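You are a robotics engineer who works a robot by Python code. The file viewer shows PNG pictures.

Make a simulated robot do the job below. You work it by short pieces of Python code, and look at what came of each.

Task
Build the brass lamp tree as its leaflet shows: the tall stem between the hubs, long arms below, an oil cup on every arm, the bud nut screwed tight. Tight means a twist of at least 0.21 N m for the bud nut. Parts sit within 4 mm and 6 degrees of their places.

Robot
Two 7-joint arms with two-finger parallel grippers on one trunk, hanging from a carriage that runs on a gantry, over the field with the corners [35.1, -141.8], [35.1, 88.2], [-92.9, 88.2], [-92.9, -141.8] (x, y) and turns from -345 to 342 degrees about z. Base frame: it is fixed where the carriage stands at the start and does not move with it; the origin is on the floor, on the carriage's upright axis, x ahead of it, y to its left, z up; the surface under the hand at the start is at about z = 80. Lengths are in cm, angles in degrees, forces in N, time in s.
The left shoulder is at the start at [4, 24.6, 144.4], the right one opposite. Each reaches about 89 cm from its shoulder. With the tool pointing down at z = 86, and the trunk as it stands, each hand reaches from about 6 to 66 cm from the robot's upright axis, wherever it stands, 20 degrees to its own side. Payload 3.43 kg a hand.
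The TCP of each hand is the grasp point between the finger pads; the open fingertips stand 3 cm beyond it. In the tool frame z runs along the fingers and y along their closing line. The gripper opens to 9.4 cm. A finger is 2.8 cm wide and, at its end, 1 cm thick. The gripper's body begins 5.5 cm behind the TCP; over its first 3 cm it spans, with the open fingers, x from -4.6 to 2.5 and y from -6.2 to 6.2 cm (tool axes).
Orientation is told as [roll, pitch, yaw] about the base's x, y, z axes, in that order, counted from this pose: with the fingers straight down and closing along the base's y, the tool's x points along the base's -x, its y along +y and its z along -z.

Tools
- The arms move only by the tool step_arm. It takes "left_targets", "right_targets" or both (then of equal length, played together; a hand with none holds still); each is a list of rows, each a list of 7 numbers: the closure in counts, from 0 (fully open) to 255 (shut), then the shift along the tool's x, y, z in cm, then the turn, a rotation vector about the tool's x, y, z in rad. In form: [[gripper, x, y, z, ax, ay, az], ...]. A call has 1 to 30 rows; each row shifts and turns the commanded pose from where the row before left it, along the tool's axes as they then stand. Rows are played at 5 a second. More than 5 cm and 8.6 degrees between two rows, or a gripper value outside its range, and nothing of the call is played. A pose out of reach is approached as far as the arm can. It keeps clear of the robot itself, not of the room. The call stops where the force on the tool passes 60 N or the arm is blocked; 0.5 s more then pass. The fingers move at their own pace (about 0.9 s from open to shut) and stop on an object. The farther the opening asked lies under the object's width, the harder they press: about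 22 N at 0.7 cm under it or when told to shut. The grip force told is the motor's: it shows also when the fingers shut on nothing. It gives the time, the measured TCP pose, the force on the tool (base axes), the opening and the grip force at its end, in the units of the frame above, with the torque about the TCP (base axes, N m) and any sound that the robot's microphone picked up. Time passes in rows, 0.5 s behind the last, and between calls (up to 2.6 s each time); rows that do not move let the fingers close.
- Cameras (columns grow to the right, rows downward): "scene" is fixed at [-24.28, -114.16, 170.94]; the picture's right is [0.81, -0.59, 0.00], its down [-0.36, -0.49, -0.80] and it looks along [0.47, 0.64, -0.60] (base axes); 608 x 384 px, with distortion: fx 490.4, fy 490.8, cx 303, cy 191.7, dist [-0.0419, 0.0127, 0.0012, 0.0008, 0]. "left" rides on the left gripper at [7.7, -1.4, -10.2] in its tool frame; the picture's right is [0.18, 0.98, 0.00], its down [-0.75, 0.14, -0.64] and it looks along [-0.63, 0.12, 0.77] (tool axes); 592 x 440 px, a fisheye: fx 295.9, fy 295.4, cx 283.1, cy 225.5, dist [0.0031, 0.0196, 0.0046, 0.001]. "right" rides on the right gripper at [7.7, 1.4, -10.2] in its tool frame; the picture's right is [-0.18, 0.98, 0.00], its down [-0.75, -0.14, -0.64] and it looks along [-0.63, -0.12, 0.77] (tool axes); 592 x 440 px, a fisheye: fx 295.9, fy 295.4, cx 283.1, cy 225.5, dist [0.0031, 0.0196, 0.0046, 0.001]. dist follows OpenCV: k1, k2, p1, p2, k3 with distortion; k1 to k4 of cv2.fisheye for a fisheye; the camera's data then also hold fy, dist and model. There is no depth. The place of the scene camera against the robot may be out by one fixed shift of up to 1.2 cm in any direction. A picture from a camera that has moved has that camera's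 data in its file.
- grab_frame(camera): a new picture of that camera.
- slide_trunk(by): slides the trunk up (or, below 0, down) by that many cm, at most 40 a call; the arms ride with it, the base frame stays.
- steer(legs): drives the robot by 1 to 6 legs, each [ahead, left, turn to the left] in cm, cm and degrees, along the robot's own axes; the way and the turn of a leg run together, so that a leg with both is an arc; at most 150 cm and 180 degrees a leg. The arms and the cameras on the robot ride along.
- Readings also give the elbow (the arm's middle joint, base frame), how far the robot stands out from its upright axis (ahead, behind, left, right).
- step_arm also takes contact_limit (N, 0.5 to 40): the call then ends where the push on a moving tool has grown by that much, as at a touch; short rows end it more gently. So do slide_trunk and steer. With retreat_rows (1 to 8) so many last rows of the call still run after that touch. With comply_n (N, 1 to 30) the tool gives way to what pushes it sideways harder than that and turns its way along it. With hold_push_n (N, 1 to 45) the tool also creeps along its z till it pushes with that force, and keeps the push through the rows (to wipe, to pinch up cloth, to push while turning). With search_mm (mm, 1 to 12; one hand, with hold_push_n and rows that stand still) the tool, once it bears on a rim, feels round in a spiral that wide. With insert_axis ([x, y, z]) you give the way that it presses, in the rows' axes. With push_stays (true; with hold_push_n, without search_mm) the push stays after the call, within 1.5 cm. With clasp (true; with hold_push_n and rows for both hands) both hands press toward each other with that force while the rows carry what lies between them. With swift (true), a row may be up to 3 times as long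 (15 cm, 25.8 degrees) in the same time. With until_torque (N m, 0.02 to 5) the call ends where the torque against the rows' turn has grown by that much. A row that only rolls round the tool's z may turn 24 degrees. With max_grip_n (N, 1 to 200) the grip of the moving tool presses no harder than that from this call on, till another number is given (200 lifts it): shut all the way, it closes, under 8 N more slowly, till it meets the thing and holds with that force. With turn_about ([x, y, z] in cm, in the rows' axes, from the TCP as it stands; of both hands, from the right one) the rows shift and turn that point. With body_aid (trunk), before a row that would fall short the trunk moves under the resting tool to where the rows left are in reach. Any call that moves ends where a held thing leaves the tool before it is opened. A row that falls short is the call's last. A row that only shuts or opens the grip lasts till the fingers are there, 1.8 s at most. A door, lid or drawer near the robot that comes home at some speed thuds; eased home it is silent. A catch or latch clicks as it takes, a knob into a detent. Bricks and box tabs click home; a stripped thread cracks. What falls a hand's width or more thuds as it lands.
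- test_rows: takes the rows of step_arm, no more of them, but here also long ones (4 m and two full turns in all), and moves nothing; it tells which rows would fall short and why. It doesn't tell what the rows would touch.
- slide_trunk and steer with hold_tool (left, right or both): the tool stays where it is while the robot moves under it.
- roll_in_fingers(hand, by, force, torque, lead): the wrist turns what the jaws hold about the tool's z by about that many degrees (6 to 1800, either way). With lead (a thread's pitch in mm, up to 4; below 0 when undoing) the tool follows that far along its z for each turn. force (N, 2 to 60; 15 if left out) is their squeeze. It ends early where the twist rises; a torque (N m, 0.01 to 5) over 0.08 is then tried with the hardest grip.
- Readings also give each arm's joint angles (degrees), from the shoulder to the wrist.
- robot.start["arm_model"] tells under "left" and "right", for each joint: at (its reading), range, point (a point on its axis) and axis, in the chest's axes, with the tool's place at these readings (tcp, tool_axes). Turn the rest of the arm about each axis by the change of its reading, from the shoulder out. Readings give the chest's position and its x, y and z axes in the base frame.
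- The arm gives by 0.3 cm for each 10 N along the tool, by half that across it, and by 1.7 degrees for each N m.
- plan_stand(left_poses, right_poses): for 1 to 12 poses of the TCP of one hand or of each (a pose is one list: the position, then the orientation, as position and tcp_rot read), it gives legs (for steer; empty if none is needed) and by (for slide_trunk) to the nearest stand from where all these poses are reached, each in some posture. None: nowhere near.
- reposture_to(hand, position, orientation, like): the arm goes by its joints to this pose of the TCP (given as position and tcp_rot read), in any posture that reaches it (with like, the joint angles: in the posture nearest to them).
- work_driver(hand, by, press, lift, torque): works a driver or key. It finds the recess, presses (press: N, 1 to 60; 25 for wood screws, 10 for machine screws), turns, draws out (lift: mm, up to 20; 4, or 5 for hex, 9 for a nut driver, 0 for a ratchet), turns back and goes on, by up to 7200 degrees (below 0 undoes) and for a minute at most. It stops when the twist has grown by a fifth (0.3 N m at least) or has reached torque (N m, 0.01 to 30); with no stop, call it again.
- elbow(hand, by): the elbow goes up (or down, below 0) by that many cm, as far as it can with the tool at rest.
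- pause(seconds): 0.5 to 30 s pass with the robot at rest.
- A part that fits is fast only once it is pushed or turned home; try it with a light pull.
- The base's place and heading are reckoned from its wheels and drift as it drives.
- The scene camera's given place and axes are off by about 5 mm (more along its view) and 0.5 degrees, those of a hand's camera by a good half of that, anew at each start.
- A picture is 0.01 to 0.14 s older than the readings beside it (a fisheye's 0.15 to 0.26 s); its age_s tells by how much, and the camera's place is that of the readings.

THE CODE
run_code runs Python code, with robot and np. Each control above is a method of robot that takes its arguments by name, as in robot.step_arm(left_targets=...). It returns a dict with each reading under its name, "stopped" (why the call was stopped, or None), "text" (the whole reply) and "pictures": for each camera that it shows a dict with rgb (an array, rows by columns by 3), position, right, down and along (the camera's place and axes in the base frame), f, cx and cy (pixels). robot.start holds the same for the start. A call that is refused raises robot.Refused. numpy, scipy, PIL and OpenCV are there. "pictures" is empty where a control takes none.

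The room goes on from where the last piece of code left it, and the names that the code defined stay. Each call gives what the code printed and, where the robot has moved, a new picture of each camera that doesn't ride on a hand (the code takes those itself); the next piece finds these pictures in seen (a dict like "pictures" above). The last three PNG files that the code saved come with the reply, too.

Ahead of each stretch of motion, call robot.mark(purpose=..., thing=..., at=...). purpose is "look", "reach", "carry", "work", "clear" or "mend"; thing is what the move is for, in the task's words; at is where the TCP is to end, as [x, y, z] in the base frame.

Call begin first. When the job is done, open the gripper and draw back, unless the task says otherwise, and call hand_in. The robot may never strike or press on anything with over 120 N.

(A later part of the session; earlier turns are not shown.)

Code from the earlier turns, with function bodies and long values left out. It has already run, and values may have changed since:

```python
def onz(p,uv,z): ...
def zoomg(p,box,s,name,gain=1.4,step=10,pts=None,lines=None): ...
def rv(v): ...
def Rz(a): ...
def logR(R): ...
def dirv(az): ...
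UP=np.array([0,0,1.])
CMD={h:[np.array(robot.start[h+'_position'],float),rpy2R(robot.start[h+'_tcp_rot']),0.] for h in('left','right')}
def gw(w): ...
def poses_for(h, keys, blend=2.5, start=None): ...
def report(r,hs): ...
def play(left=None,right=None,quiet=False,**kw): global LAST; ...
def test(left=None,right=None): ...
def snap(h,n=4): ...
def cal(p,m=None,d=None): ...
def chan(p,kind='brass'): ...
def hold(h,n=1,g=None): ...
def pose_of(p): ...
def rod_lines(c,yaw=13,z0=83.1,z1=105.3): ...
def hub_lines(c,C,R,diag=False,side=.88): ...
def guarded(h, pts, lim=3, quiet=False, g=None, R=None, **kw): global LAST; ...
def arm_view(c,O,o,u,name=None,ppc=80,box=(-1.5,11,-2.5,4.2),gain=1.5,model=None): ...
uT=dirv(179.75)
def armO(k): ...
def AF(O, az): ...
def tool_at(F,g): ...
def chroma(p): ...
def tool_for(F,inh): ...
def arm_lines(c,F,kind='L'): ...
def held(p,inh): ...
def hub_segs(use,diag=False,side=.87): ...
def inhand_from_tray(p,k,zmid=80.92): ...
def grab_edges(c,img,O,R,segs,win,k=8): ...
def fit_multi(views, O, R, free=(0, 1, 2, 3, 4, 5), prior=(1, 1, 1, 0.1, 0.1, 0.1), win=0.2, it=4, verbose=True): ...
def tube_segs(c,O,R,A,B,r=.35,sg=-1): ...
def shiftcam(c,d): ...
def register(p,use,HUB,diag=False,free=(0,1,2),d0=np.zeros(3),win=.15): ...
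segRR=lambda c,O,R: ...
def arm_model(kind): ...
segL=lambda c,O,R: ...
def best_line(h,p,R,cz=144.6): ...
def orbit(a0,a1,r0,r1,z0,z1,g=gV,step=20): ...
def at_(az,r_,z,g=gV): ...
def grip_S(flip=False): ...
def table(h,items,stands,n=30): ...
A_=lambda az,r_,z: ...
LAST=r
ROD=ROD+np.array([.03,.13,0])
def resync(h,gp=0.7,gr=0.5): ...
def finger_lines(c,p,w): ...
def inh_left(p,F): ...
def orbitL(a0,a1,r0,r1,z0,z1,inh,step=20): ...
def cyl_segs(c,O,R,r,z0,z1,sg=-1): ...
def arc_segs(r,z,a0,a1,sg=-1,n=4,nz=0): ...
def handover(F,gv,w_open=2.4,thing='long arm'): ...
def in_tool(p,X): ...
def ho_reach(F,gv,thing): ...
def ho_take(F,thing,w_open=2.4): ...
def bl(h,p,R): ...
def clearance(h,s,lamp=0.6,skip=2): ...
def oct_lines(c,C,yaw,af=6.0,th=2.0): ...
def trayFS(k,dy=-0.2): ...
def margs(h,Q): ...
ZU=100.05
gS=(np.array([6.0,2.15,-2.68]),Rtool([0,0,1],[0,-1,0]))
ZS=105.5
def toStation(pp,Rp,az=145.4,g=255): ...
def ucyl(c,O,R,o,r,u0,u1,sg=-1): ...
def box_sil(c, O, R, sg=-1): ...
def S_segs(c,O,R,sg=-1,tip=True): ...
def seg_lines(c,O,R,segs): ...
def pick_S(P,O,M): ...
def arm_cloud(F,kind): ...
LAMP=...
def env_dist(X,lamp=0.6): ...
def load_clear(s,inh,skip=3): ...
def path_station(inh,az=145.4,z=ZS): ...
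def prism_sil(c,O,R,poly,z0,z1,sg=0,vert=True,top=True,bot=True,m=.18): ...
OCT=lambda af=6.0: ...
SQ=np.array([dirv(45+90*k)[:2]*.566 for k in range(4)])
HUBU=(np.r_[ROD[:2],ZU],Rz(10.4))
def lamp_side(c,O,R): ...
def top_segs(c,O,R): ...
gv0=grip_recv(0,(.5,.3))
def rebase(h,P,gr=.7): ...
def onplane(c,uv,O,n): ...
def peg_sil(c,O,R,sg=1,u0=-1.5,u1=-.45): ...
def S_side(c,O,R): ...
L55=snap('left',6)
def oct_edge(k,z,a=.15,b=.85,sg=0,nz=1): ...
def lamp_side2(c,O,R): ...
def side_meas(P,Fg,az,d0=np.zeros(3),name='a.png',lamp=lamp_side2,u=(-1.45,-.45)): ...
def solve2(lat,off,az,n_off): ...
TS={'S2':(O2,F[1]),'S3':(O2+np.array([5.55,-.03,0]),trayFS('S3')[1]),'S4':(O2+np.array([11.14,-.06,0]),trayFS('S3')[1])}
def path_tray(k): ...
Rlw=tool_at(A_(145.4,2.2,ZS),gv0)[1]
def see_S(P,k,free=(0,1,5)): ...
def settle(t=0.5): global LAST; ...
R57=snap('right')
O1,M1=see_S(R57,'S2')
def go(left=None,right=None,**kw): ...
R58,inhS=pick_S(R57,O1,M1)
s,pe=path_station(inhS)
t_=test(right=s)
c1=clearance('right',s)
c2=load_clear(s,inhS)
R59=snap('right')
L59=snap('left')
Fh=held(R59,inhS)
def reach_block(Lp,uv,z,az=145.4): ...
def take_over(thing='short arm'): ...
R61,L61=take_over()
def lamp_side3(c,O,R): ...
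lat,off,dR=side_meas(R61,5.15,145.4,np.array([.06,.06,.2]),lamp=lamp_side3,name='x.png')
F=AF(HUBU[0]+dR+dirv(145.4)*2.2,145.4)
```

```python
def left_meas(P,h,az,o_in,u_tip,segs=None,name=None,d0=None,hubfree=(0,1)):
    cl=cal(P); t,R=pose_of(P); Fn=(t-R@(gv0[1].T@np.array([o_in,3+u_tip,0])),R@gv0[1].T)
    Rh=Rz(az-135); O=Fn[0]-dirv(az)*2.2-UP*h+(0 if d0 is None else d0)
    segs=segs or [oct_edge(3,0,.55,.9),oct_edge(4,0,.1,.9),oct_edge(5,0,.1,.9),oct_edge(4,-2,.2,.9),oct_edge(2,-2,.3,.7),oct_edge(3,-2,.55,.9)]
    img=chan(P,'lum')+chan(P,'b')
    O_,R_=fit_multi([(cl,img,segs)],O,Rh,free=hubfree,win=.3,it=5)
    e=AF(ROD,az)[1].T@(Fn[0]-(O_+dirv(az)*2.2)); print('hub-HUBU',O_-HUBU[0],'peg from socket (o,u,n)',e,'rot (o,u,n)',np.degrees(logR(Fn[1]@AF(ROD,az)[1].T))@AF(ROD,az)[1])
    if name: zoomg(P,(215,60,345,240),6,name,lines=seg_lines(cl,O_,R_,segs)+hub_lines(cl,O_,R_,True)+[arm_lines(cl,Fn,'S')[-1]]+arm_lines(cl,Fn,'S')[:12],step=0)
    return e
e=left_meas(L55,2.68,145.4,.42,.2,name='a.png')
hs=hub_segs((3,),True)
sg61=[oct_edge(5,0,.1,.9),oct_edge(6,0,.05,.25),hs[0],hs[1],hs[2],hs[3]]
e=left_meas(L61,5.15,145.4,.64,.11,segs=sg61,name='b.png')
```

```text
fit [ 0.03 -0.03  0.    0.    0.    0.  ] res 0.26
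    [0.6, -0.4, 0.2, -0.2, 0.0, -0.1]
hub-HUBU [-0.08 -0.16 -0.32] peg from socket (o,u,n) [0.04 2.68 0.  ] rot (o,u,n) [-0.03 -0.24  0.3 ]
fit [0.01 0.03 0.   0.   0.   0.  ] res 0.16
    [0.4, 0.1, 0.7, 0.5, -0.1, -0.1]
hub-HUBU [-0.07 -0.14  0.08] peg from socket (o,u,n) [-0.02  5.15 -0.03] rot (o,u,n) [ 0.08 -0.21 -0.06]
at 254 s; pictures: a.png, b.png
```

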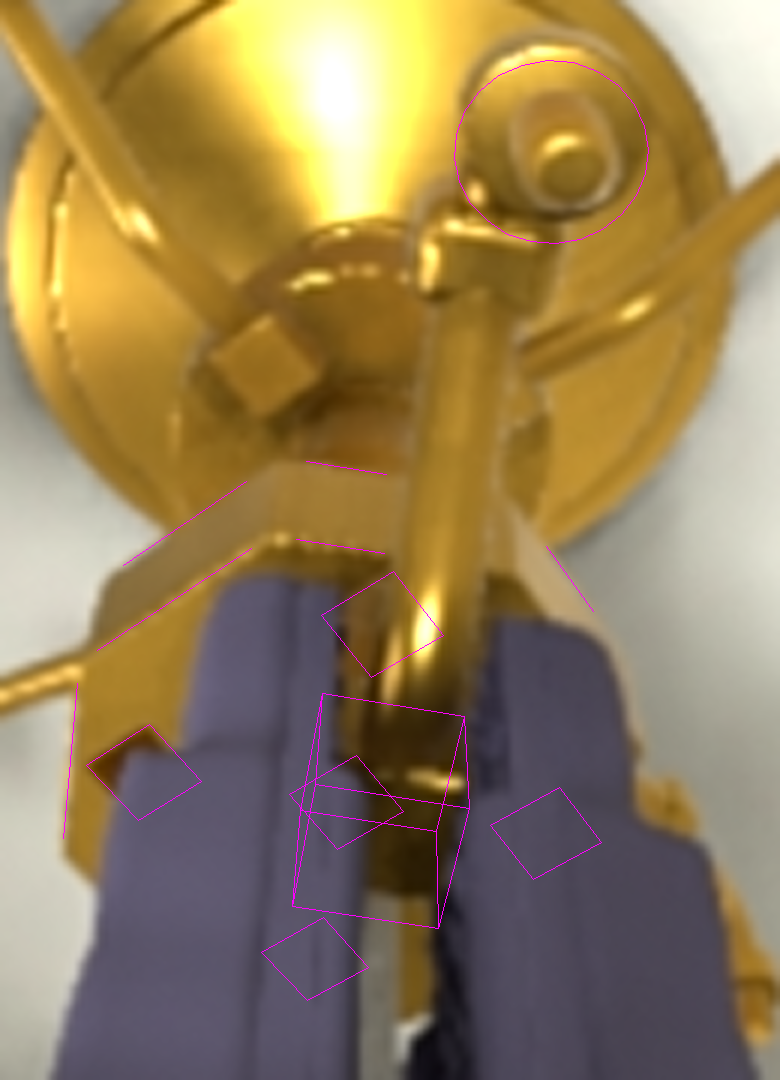

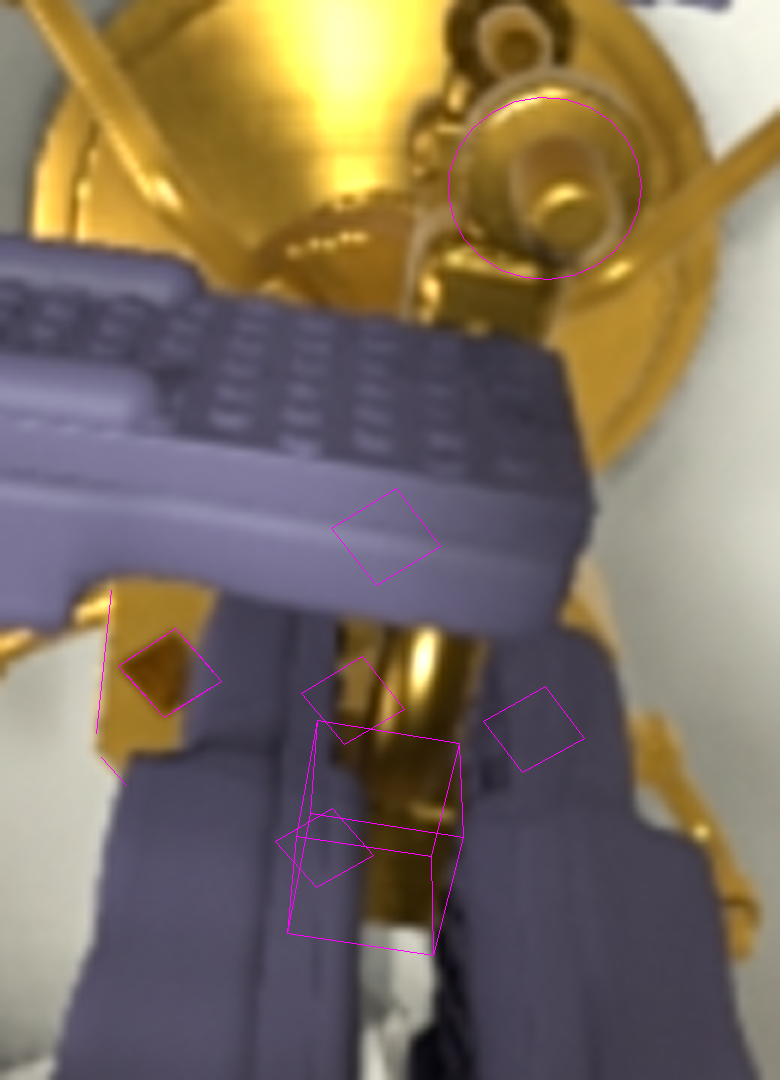

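```python
def inhL(o_in,u_tip): return (-gv0[1].T@np.array([o_in,3+u_tip,0]),gv0[1].T)
rebase('left',L61,.5); rebase('right',R61,0)
inl=inhL(.53,.11); hubL=HUBU[0]+np.array([-.07,-.14,.08])
def AL(az,h): return AF(hubL+dirv(az)*2.2+UP*h,az)
keys=[(*tool_for(AL(az,h),inl),None,v) for az,h,v in[(130,5.15,2),(115,5.0,2),(100,4.6,2),(85,4.0,2),(70,3.3,2),(55.4,2.7,2),(55.4,2.4,.5)]]
sL=poses_for('left',keys,blend=1.5)
pr=CMD['right'][0]-CMD['right'][1][:,2]*4.5
sR=poses_for('right',[(pr,None,None,2.0)],blend=1.5)
t_=test(left=sL,right=sR); clearance('left',sL); c2=load_clear(sL,inl,0)
assert 'every row' in t_['text']
robot.mark(purpose='carry',thing='short arm',at=[float(v) for v in sL[-1][0]])
r=go(left=sL,right=sR)
R62=snap('right',6); L62=snap('left',6)
lat,off,dR=side_meas(R62,2.4,55.4,np.array([.14,.09,.25]),lamp=lambda c,O,R:lamp_side3(c,O,R)[:-2]+prism_sil(c,O,R,SQ,.5,2.0,sg=1,top=False,bot=False)[:0],name='a.png',u=(-.8,-.2))
e=left_meas(L62,2.4,55.4,.53,.11,name='b.png')
```

```text
test n=14: every row is in reach
left min clearance 4.4 row 13 point 10 [ 39.4  -1.7 111.1] end q [  98.   23. -124.  108.  -58.   -2.   47.    0.]
load clearance [0.9 1.  1.  0.9 0.9 0.9 0.9 0.9 0.9 0.9 0.9 0.9 0.6 0.4]
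t 257.6 stopped: None chest [-0.02, -9.95, 144.54] []
left cmd [ 41.99   2.1  105.64] meas-cmd [0.08 0.   0.11] [-0.17  0.11  0.4 ] fk-cmd [ 0.04 -0.1   0.21] [-0.16  0.06  0.26]
   F [-0.7, -0.1, -0.9] T [0.0, 0.01, -0.03] w 1.12 fg 21.9 q [  99   23 -125  108  -58   -1   48]
right cmd [ 29.65  -1.09 107.65] meas-cmd [-0.01  0.03 -0.07] [ 0.07 -0.07 -0.1 ] fk-cmd [0.   0.01 0.2 ] [ 0.13 -0.09 -0.08]
   F [-0.7, -0.5, 0.2] T [0.01, 0.0, -0.03] w 2.78 fg 0.0 q [ 20  33 -95 112  38  -1  21]
fit [ 0.   -0.02 -0.01  0.    0.    0.  ] res 0.08
    [0.0, -0.1, 0.2, -0.0]
numpy/_core/fromnumeric.py:3860: RuntimeWarning: Mean of empty slice.
  return _methods._mean(a, axis=axis, dtype=dtype,
numpy/_core/_methods.py:144: RuntimeWarning: invalid value encountered in scalar divide
  ret = ret.dtype.type(ret / rcount)
lamp [0.14 0.07 0.24] view az 29 peg offset to the left of the view nan edges [-0.07   nan]
fit [-0.11 -0.12  0.    0.    0.    0.  ] res 0.26
    [-0.1, -0.3, 0.0, 0.3, 0.0, -0.0]
hub-HUBU [-0.16 -0.08  0.16] peg from socket (o,u,n) [0.01 2.4  0.16] rot (o,u,n) [ 0.04  0.32 -0.17]
at 258 s; pictures: scene, a.png, b.png
```

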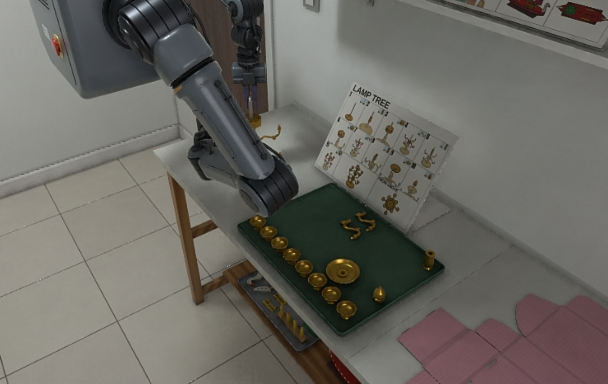

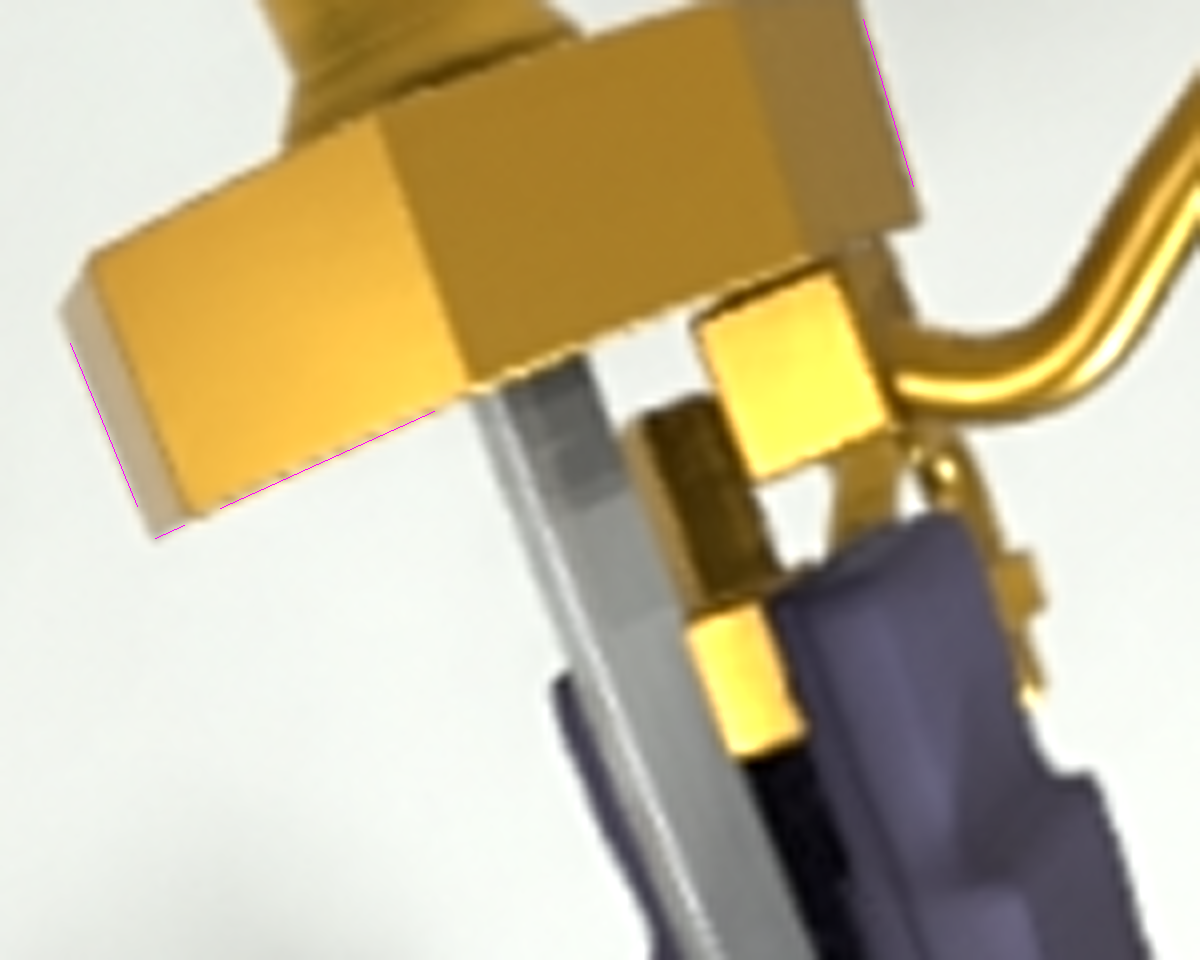

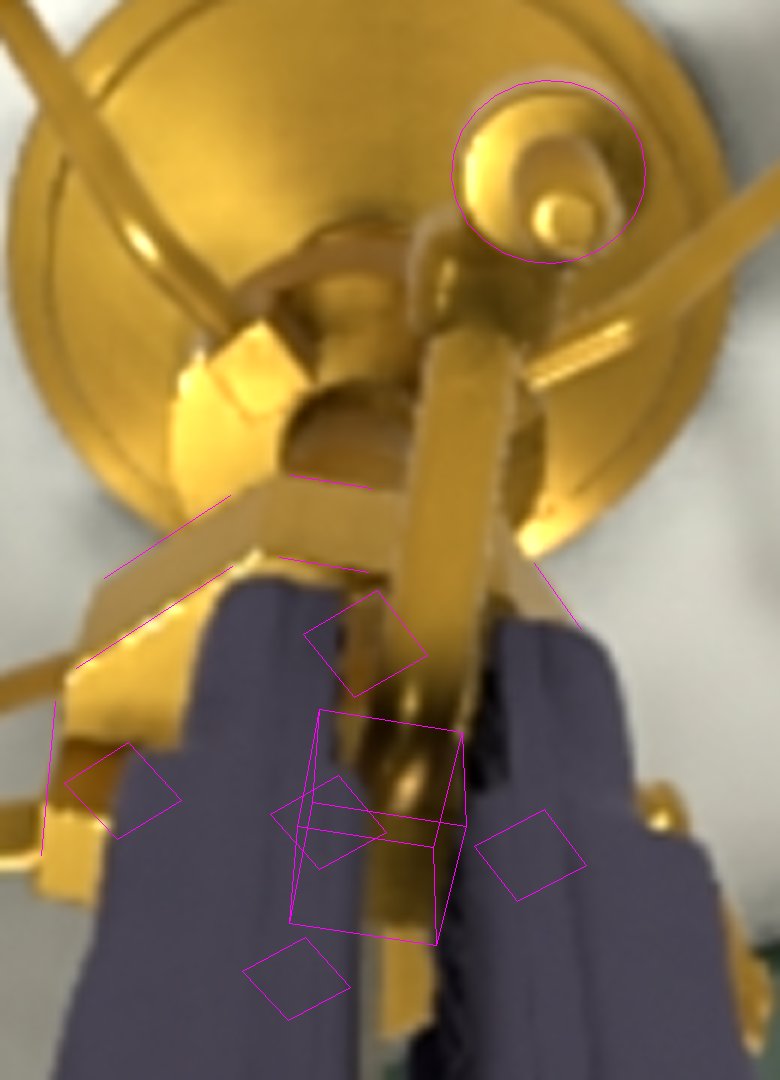

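```python
def side_over(P,dR,az,e,name,ppc=130):
    c=cal(P); sock=HUBU[0]+dR+dirv(az)*2.2; v=sock-c['position']; v[2]=0; v/=np.linalg.norm(v); lat=np.cross(UP,v)
    M=AF(ROD,az)[1]; O=sock+M@e; ls=[]
    for l in arm_model('S')[:24]:
        X=O+l@M.T; D=X-c['position']; Y=c['position']+D*(((sock-c['position'])@v)/(D@v))[:,None]; ls.append(np.c_[(Y-sock)@(-lat),(Y-sock)[:,2]])
    arm_view(c,sock,-lat,UP,name,ppc=ppc,box=(-3,3,-1,5),gain=1.3,model=ls)
side_over(R62,dR,55.4,np.array([.01,2.4,.16]),'a.png',170)
```

```text
at 258 s; pictures: a.png
```

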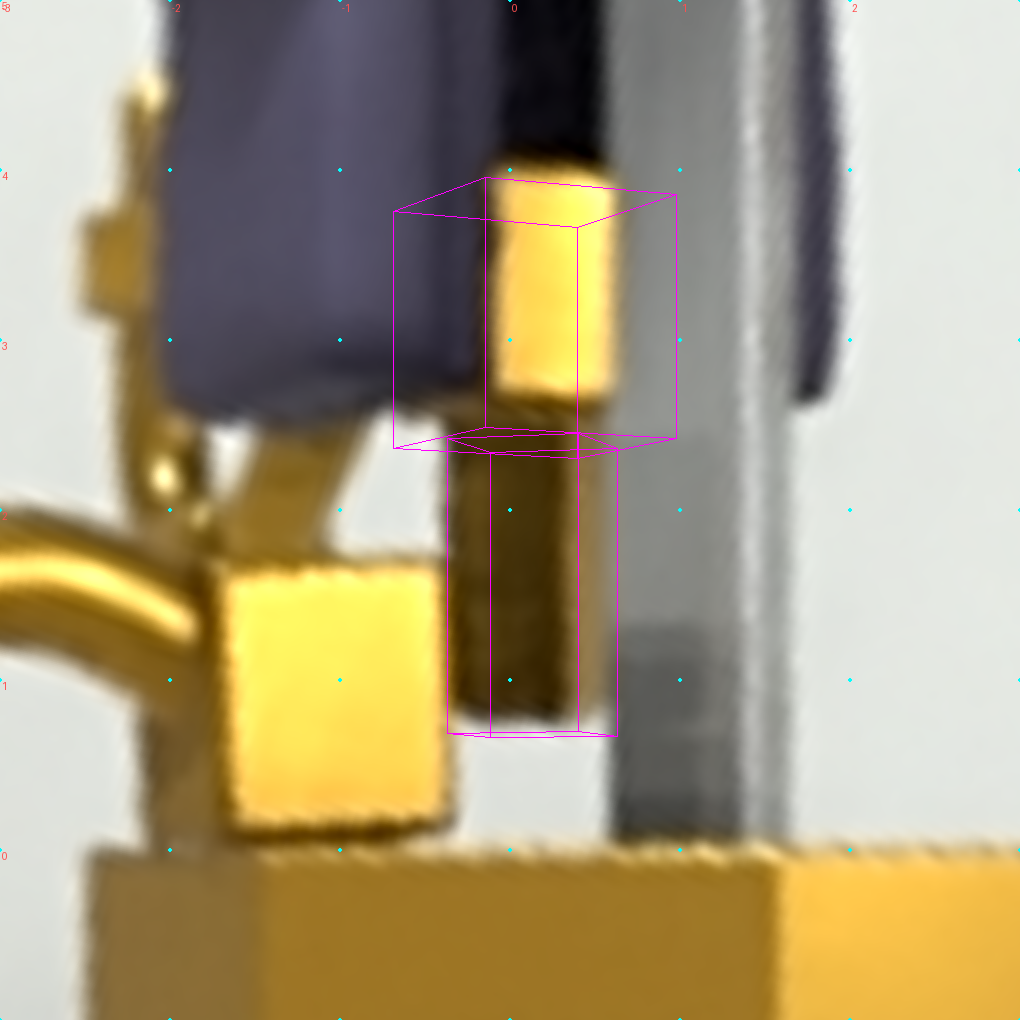

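```python
def insert_S(az,e,lim=4,R=None):
    M=AF(ROD,az)[1]; d=-(M[:,0]*e[0]+M[:,2]*e[2]); h=e[1]; tip=h-1.75
    robot.mark(purpose='carry',thing='short arm',at=[float(v) for v in CMD['left'][0]+d-UP*h])
    r=guarded('left',[(d-UP*(tip-.35),.15),(d-UP*(tip+.4),.1),(d-UP*(h+.45),.14)],lim=lim,R=R)
    return r
resync('left',.0,.0)
r=insert_S(55.4,(.08,2.54,.15),R=rv(-np.radians(.25)*UP)@CMD['left'][1])
R63=snap('right',4); side_over(R63,dR,55.4,np.array([0,0,0]),'a.png',150)
```

```text
t 262.4 stopped: stopped in row 21 (left hand): the force on the tool changed by as much as was asked; the commanded pose now lies on the row's line, as far along as the tool got chest [-0.02, -9.95, 144.54] []
left cmd [ 41.82   2.12 103.29] meas-cmd [ 0.16 -0.12 -0.06] [ 0.3  -0.09  0.15] fk-cmd [ 0.07 -0.15  0.1 ] [ 0.18 -0.11  0.03]
   F [-0.5, 0.1, 0.0] T [0.01, 0.02, 0.0] w 1.12 fg 21.7 q [  96   22 -126  106  -56   -3   46]
moved [-0.17  0.02 -2.35] of [-0.17  0.02 -2.99]
at 262 s; pictures: scene, a.png
```

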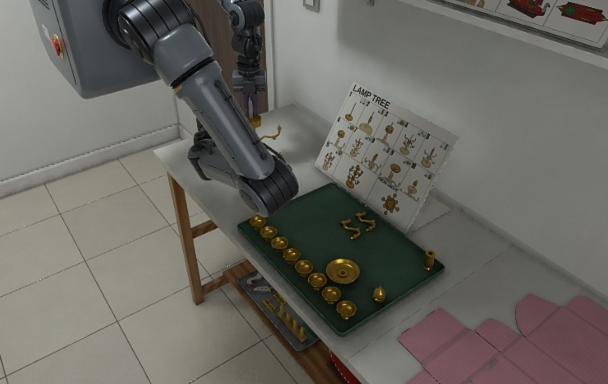

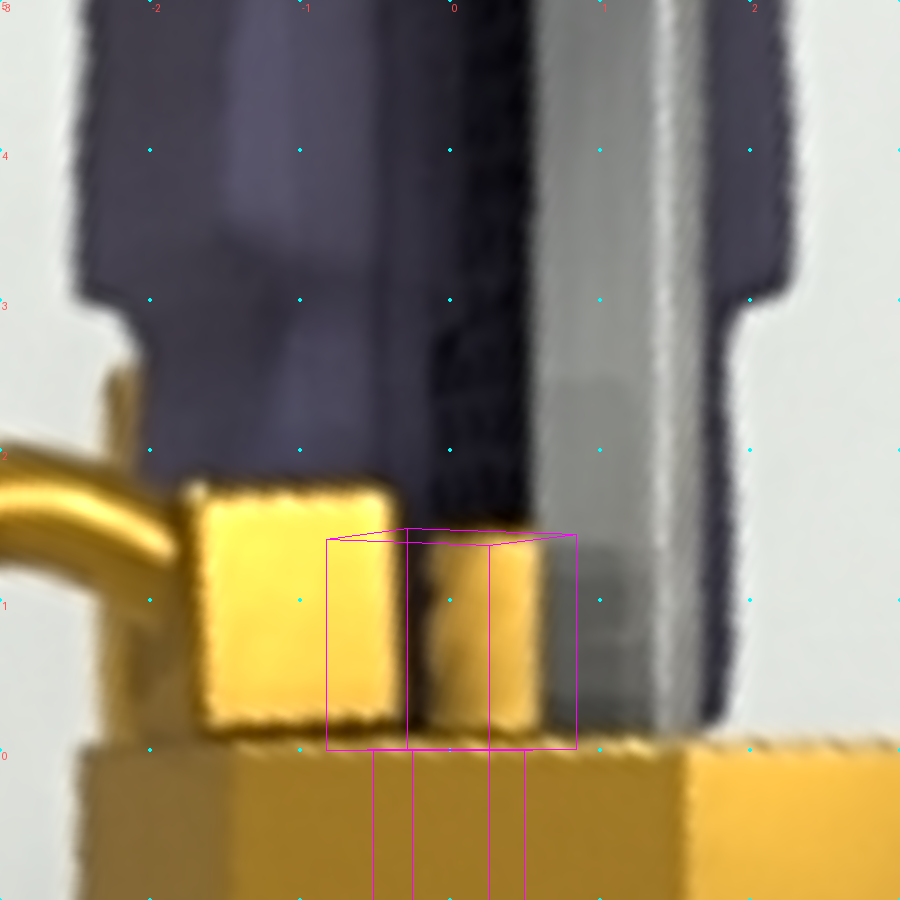

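```python
LAMP.append(arm_cloud(A_(55.4,2.2,ZU),'S'))
resync('left'); resync('right')
sR,pp=path_tray('S3')
plw=tool_at(A_(145.4,2.2,ZS),gv0)[0]+UP*3.8+np.array([-.1,-.1,0])
keys=[(CMD['left'][0]+UP*2.5,None,gw(3.2),1.5)]+[(*tool_at(A_(az,2.2,z),gv0),None,2.0,6.0) for az,z in[(85,105.5),(115,107.8)]]+[(plw,Rlw,None,2.0,6.0)]
sL=poses_for('left',keys,blend=1.5,start=(CMD['left'][0],CMD['left'][1],gw(3)))
t_=test(left=sL,right=sR); c1=clearance('right',sR); clearance('left',sL)
assert 'every row' in t_['text'] and c1>.5
robot.mark(purpose='clear',thing='short arm',at=[float(v) for v in plw])
r=play(left=hold('left',1,gw(3.0)),quiet=True); assert r['left_grip_width']>2.5
robot.mark(purpose='reach',thing='short arm',at=[float(v) for v in pp])
r=go(left=sL,right=sR)
R64=snap('right'); L64=snap('left')
O1,M1=see_S(R64,'S3')
zoomg(L64,(180,0,400,260),4,'b.png',step=0)
```

```text
test n=22: every row is in reach
right min clearance 7.5 row 21 point 13 [ 54.9 -43.4  98.6] end q [  72.   41. -124.   78.  -43.   -5.  -51.    0.]
left min clearance 2.7 row 0 point 10 [ 39.3  -1.8 109.3] end q [  99.   28. -111.  119.  -72.   -1.  145.    0.]
t 267.8 stopped: None chest [-0.03, -9.98, 144.3] []
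left cmd [ 38.19   1.42 112.6 ] meas-cmd [-0.09  0.01 -0.05] [-0.2  -0.11  0.3 ] fk-cmd [-0.14 -0.06 -0.02] [-0.25 -0.19  0.15]
   F [0.5, 0.5, 0.1] T [-0.02, 0.05, 0.02] w 3.18 fg 0.1 q [  99   29 -110  120  -72   -1  145]
right cmd [ 44.91 -43.32  87.09] meas-cmd [ 0.14 -0.05  0.11] [-0.1   0.    0.15] fk-cmd [ 0.06 -0.06  0.15] [-0.12 -0.06  0.19]
   F [-0.5, 0.0, 0.3] T [-0.03, -0.02, -0.01] w 2.49 fg 0.1 q [  73   42 -123   79  -44   -5  -51]
fit [-0.03  0.05  0.    0.    0.   -1.02] res 0.19
    [None, None, 0.4, -0.1, -0.5, 0.2, 0.1, 0.2, 1.2, 0.0, 0.4]
[-0.05  0.03  0.  ]
at 268 s; pictures: scene, a.png, b.png
```

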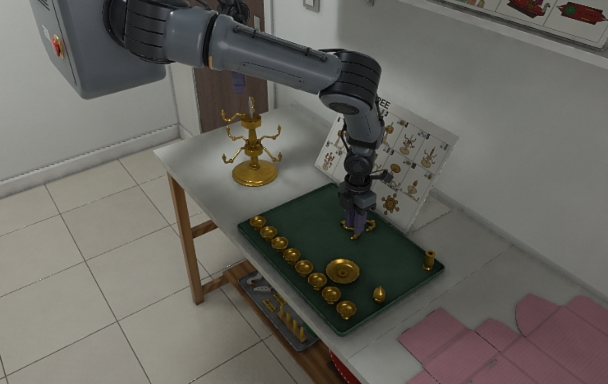

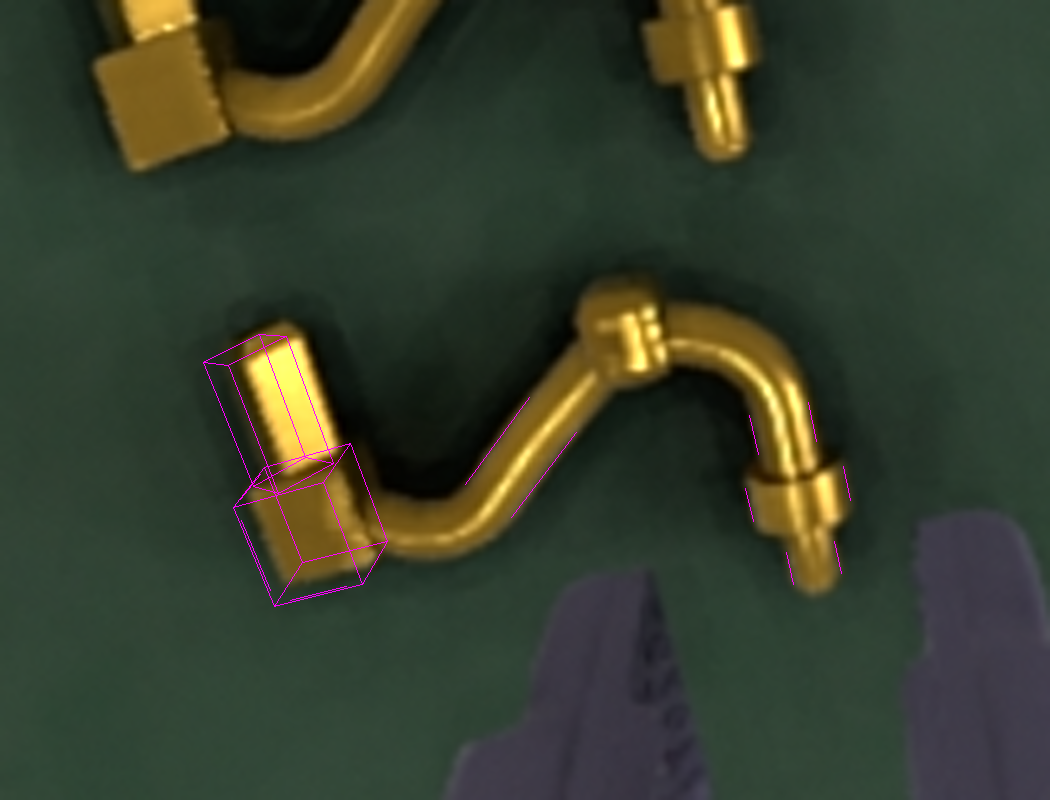

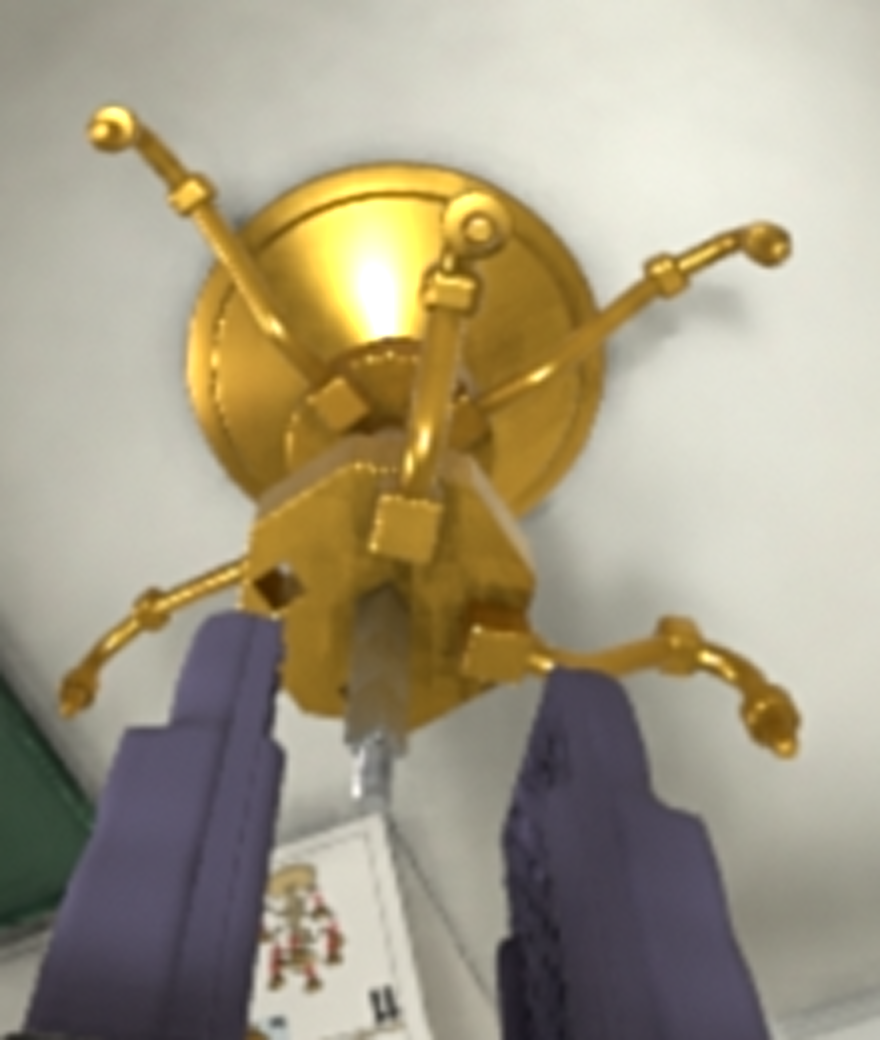

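```python
def go(left=None,right=None,quiet=False,**kw):
    r=play(left=left,right=right,quiet=True,**kw)
    if not r['stopped']: settle()
    if not quiet: report(LAST,[h for h,s in(('left',left),('right',right)) if s])
    return r
def pick_S(P,O,M):
    rebase('right',P)
    tg=O+M@np.array([6,1.7,0])+uT*.45; tg[2]=83.62; Rg=tool_at(trayFS('S1'),gS)[1]
    robot.mark(purpose='reach',thing='short arm',at=[float(v) for v in tg])
    r=play(right=poses_for('right',[(tg+UP*.8,Rg,None,1.5),(tg,Rg,None,.5)],blend=1.0),contact_limit=5,quiet=True)
    assert not r['stopped']
    r=play(right=hold('right',1,255))
    return (np.array([2.16,-5.98,2.68]),gS[1].T)
settle(); R64=snap('right'); O1,M1=see_S(R64,'S3')
assert np.abs(O1-TS['S3'][0]).max()<.4
inhS=pick_S(R64,O1,M1)
assert 1.0<LAST['right_grip_width']<1.25
s,pe=path_station(inhS)
t_=test(right=s); c1=clearance('right',s); c2=load_clear(s,inhS)
assert 'every row' in t_['text'] and min(c1,c2)>.4
robot.mark(purpose='carry',thing='short arm',at=[float(v) for v in pe])
r=go(right=s)
R65=snap('right'); L65=snap('left')
Fh=held(R65,inhS); print(Fh[0],A_(145.4,2.2,ZS)[0])
lat,off,dR=side_meas(R65,5.2,145.4,np.array([.14,.08,.23]),lamp=lamp_side3,name='x.png')
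side_over(R65,dR,145.4,np.array([off,5.2,0]),'x.png')
F=AF(HUBU[0]+dR+dirv(145.4)*2.2,145.4)
arm_view(cal(R65),F[0],F[1][:,0],UP,'b.png',ppc=100,box=(-3,7.5,-1,9),gain=1.3,model=[l[:,:2]+[0,k] for k in(0,5.2) for l in arm_model('S')])
zoomg(L65,(240,130,310,200),12,'c.png',lines=arm_lines(cal(L65),Fh,'S')[:12],step=10)
```

```text
fit [ 0.04 -0.05  0.    0.    0.    0.53] res 0.31
    [0.3, 0.8, 0.5, -0.6, -0.1, -0.5, 0.3, -0.0, 1.2, 0.2, -0.1]
[ 0.05 -0.04  0.  ]
t 271.1 stopped: None chest [-0.04, -9.99, 144.3] []
right cmd [ 44.91 -43.35  83.62] meas-cmd [0.02 0.23 0.07] [0.   0.   0.05] fk-cmd [-0.05  0.13  0.05] [0.08 0.01 0.16]
   F [0.1, -0.3, -0.3] T [0.02, -0.03, 0.01] w 1.11 fg 21.8 q [  68   38 -123   72  -41   -4  -52]
test n=26: every row is in reach
right min clearance 4.3 row 25 point 12 [27.  -5.2 98.7] end q [ 22.  27. -93. 107.  35.  -4.  23.   0.]
load clearance [ 6.3  8.1 10.  11.8 13.6 12.8 12.3 12.  11.7 11.3 11.1 11.  10.8  9.6  8.4  7.4  6.7  5.9  4.5  2.8  1.5  1.1  1.1]
t 277.3 stopped: None chest [-0.06, -9.98, 144.36] []
right cmd [ 32.25   2.43 107.66] meas-cmd [ 0.11  0.06 -0.  ] [ 0.4  -0.04  0.1 ] fk-cmd [-0.09  0.01 -0.04] [0.32 0.06 0.05]
   F [0.8, -0.6, -0.4] T [0.0, 0.0, 0.0] w 1.11 fg 21.6 q [ 22  27 -93 107  35  -3  23]
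[ 38.72   1.28 105.49] [ 38.7    1.24 105.5 ]
fit [ 0.13 -0.01  0.02  0.    0.    0.  ] res 0.11
    [-1.3, -0.0, 0.1, 0.1, -0.1]
lamp [0.27 0.1  0.25] view az 25 peg offset to the left of the view 0.111 edges [ 0.01 -0.01]
at 277 s; pictures: scene, x.png, b.png, c.png
```

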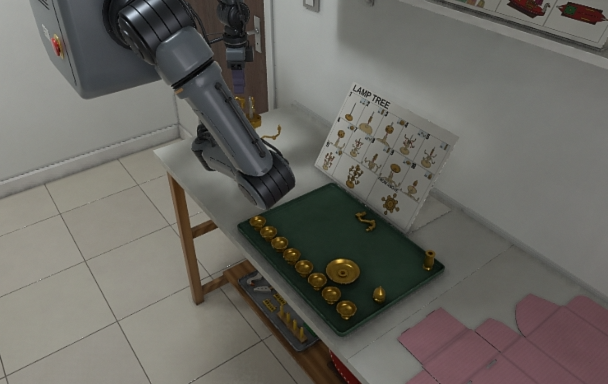

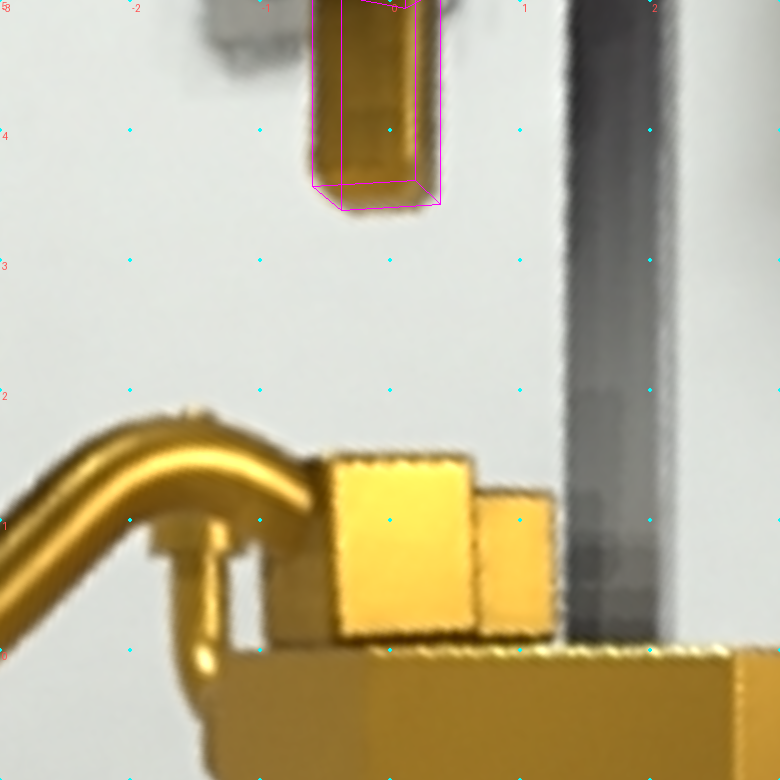

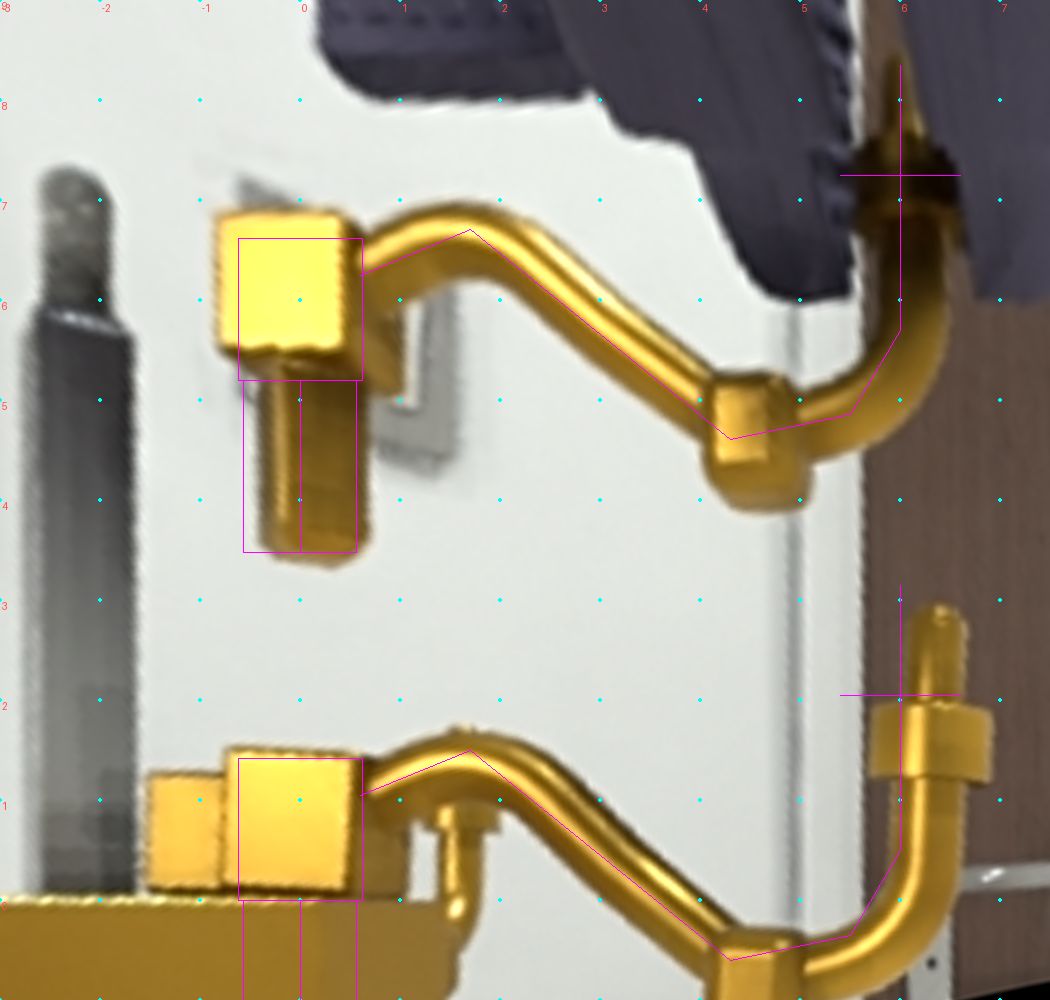

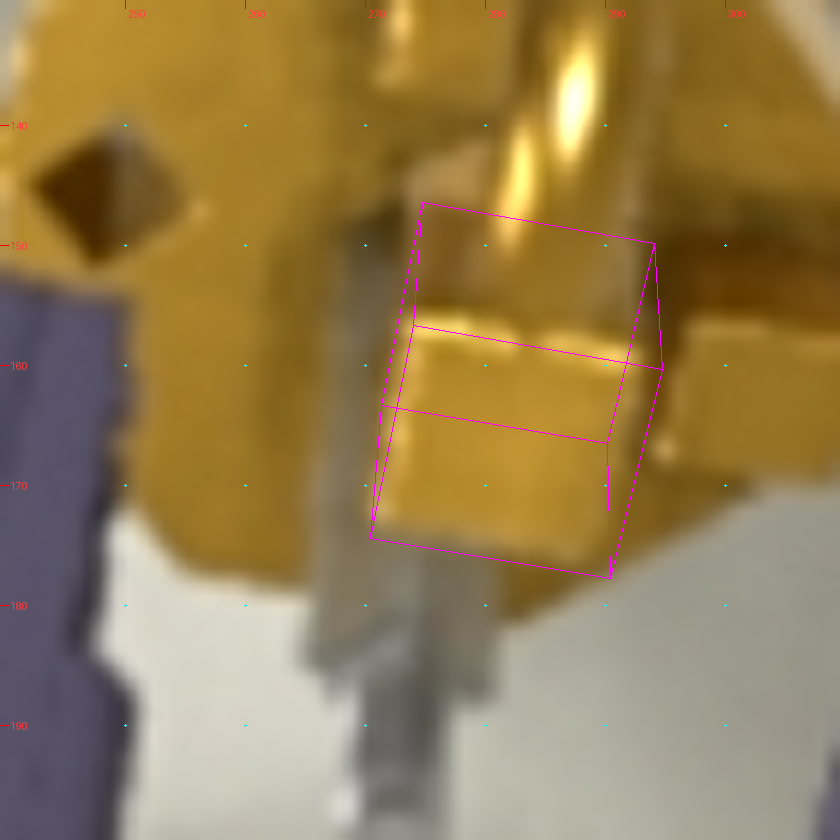

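```python
R66,L66=reach_block(L65,(282,166.3),105.37)
```

```text
block [ 38.71   1.25 105.37]
t 279.1 stopped: None chest [0.01, -9.84, 144.53] []
left cmd [ 38.3    1.54 108.67] meas-cmd [ 0.03  0.02 -0.01] [0.23 0.33 0.1 ] fk-cmd [0.12 0.06 0.01] [0.1  0.19 0.07]
   F [0.2, 0.1, -1.2] T [-0.03, 0.01, 0.01] w 3.18 fg 0.0 q [  95   27 -113  116  -69   -5  142]
at 279 s; pictures: scene, a.png, b.png
```

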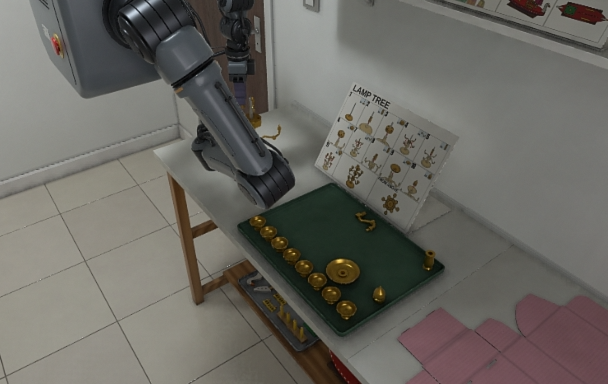

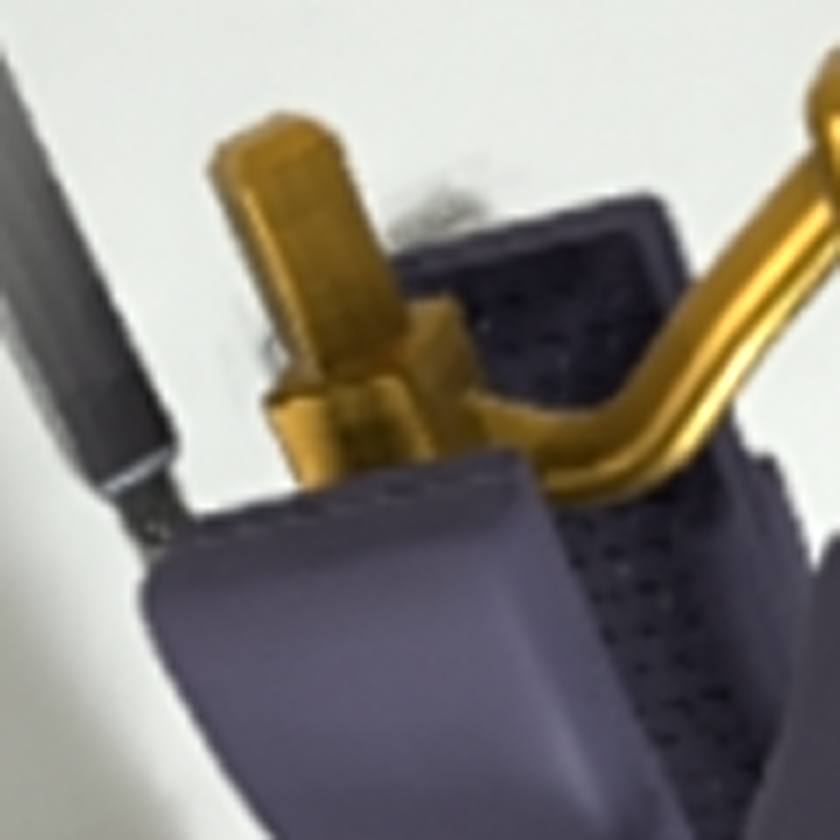

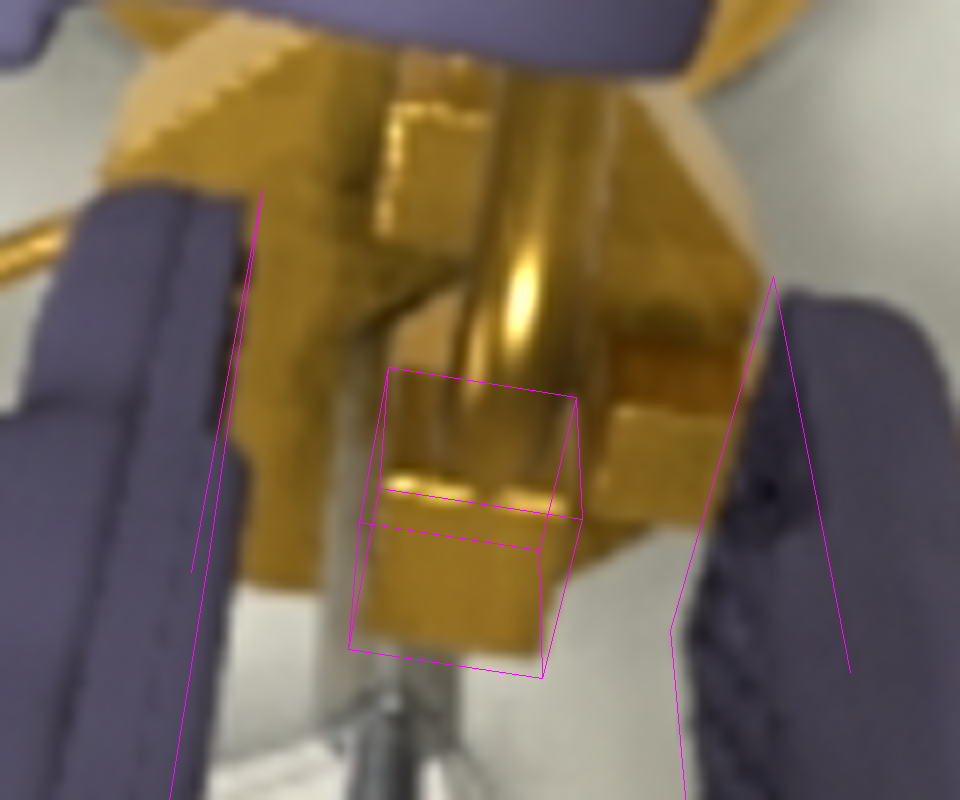

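```python
R67,L67=take_over()
lat,off,dR=side_meas(R67,5.2,145.4,np.array([.2,.1,.23]),lamp=lamp_side3,name='x.png')
F=AF(HUBU[0]+dR+dirv(145.4)*2.2,145.4)
arm_view(cal(R67),F[0],F[1][:,0],UP,'a.png',ppc=100,box=(-3,7.5,-1,9),gain=1.3,model=[l[:,:2]+[0,k] for k in(0,5.2) for l in arm_model('S')])
e=left_meas(L67,5.2,145.4,.45,.18,segs=sg61,name='b.png')
```

```text
t 280.2 stopped: None chest [0.01, -9.84, 144.53] []
left cmd [ 38.3    1.54 108.67] meas-cmd [ 0.02  0.02 -0.02] [0.14 0.39 0.1 ] fk-cmd [0.12 0.06 0.01] [0.11 0.19 0.17]
   F [0.4, 0.3, 0.3] T [-0.01, 0.02, 0.02] w 1.1 fg 21.6 q [  95   27 -113  116  -69   -5  142]
[1.0, 0.3, -1.2] [-0.01, 0.0, 0.04]
[-0.4, -0.5, 0.3] 1.1
fit [ 0.11 -0.01  0.03  0.    0.    0.  ] res 0.14
    [-1.3, -0.0, 0.1, 0.1, -0.2]
lamp [0.31 0.1  0.26] view az 25 peg offset to the left of the view 0.119 edges [ 0.01 -0.01]
fit [-0.16 -0.03  0.    0.    0.    0.  ] res 0.3
    [0.6, 0.4, 0.5, 0.5, 0.1, -0.2]
hub-HUBU [-0.13 -0.02  0.18] peg from socket (o,u,n) [-0.09  5.2   0.13] rot (o,u,n) [0.06 0.1  0.31]
at 282 s; pictures: scene, x.png, a.png, b.png
```

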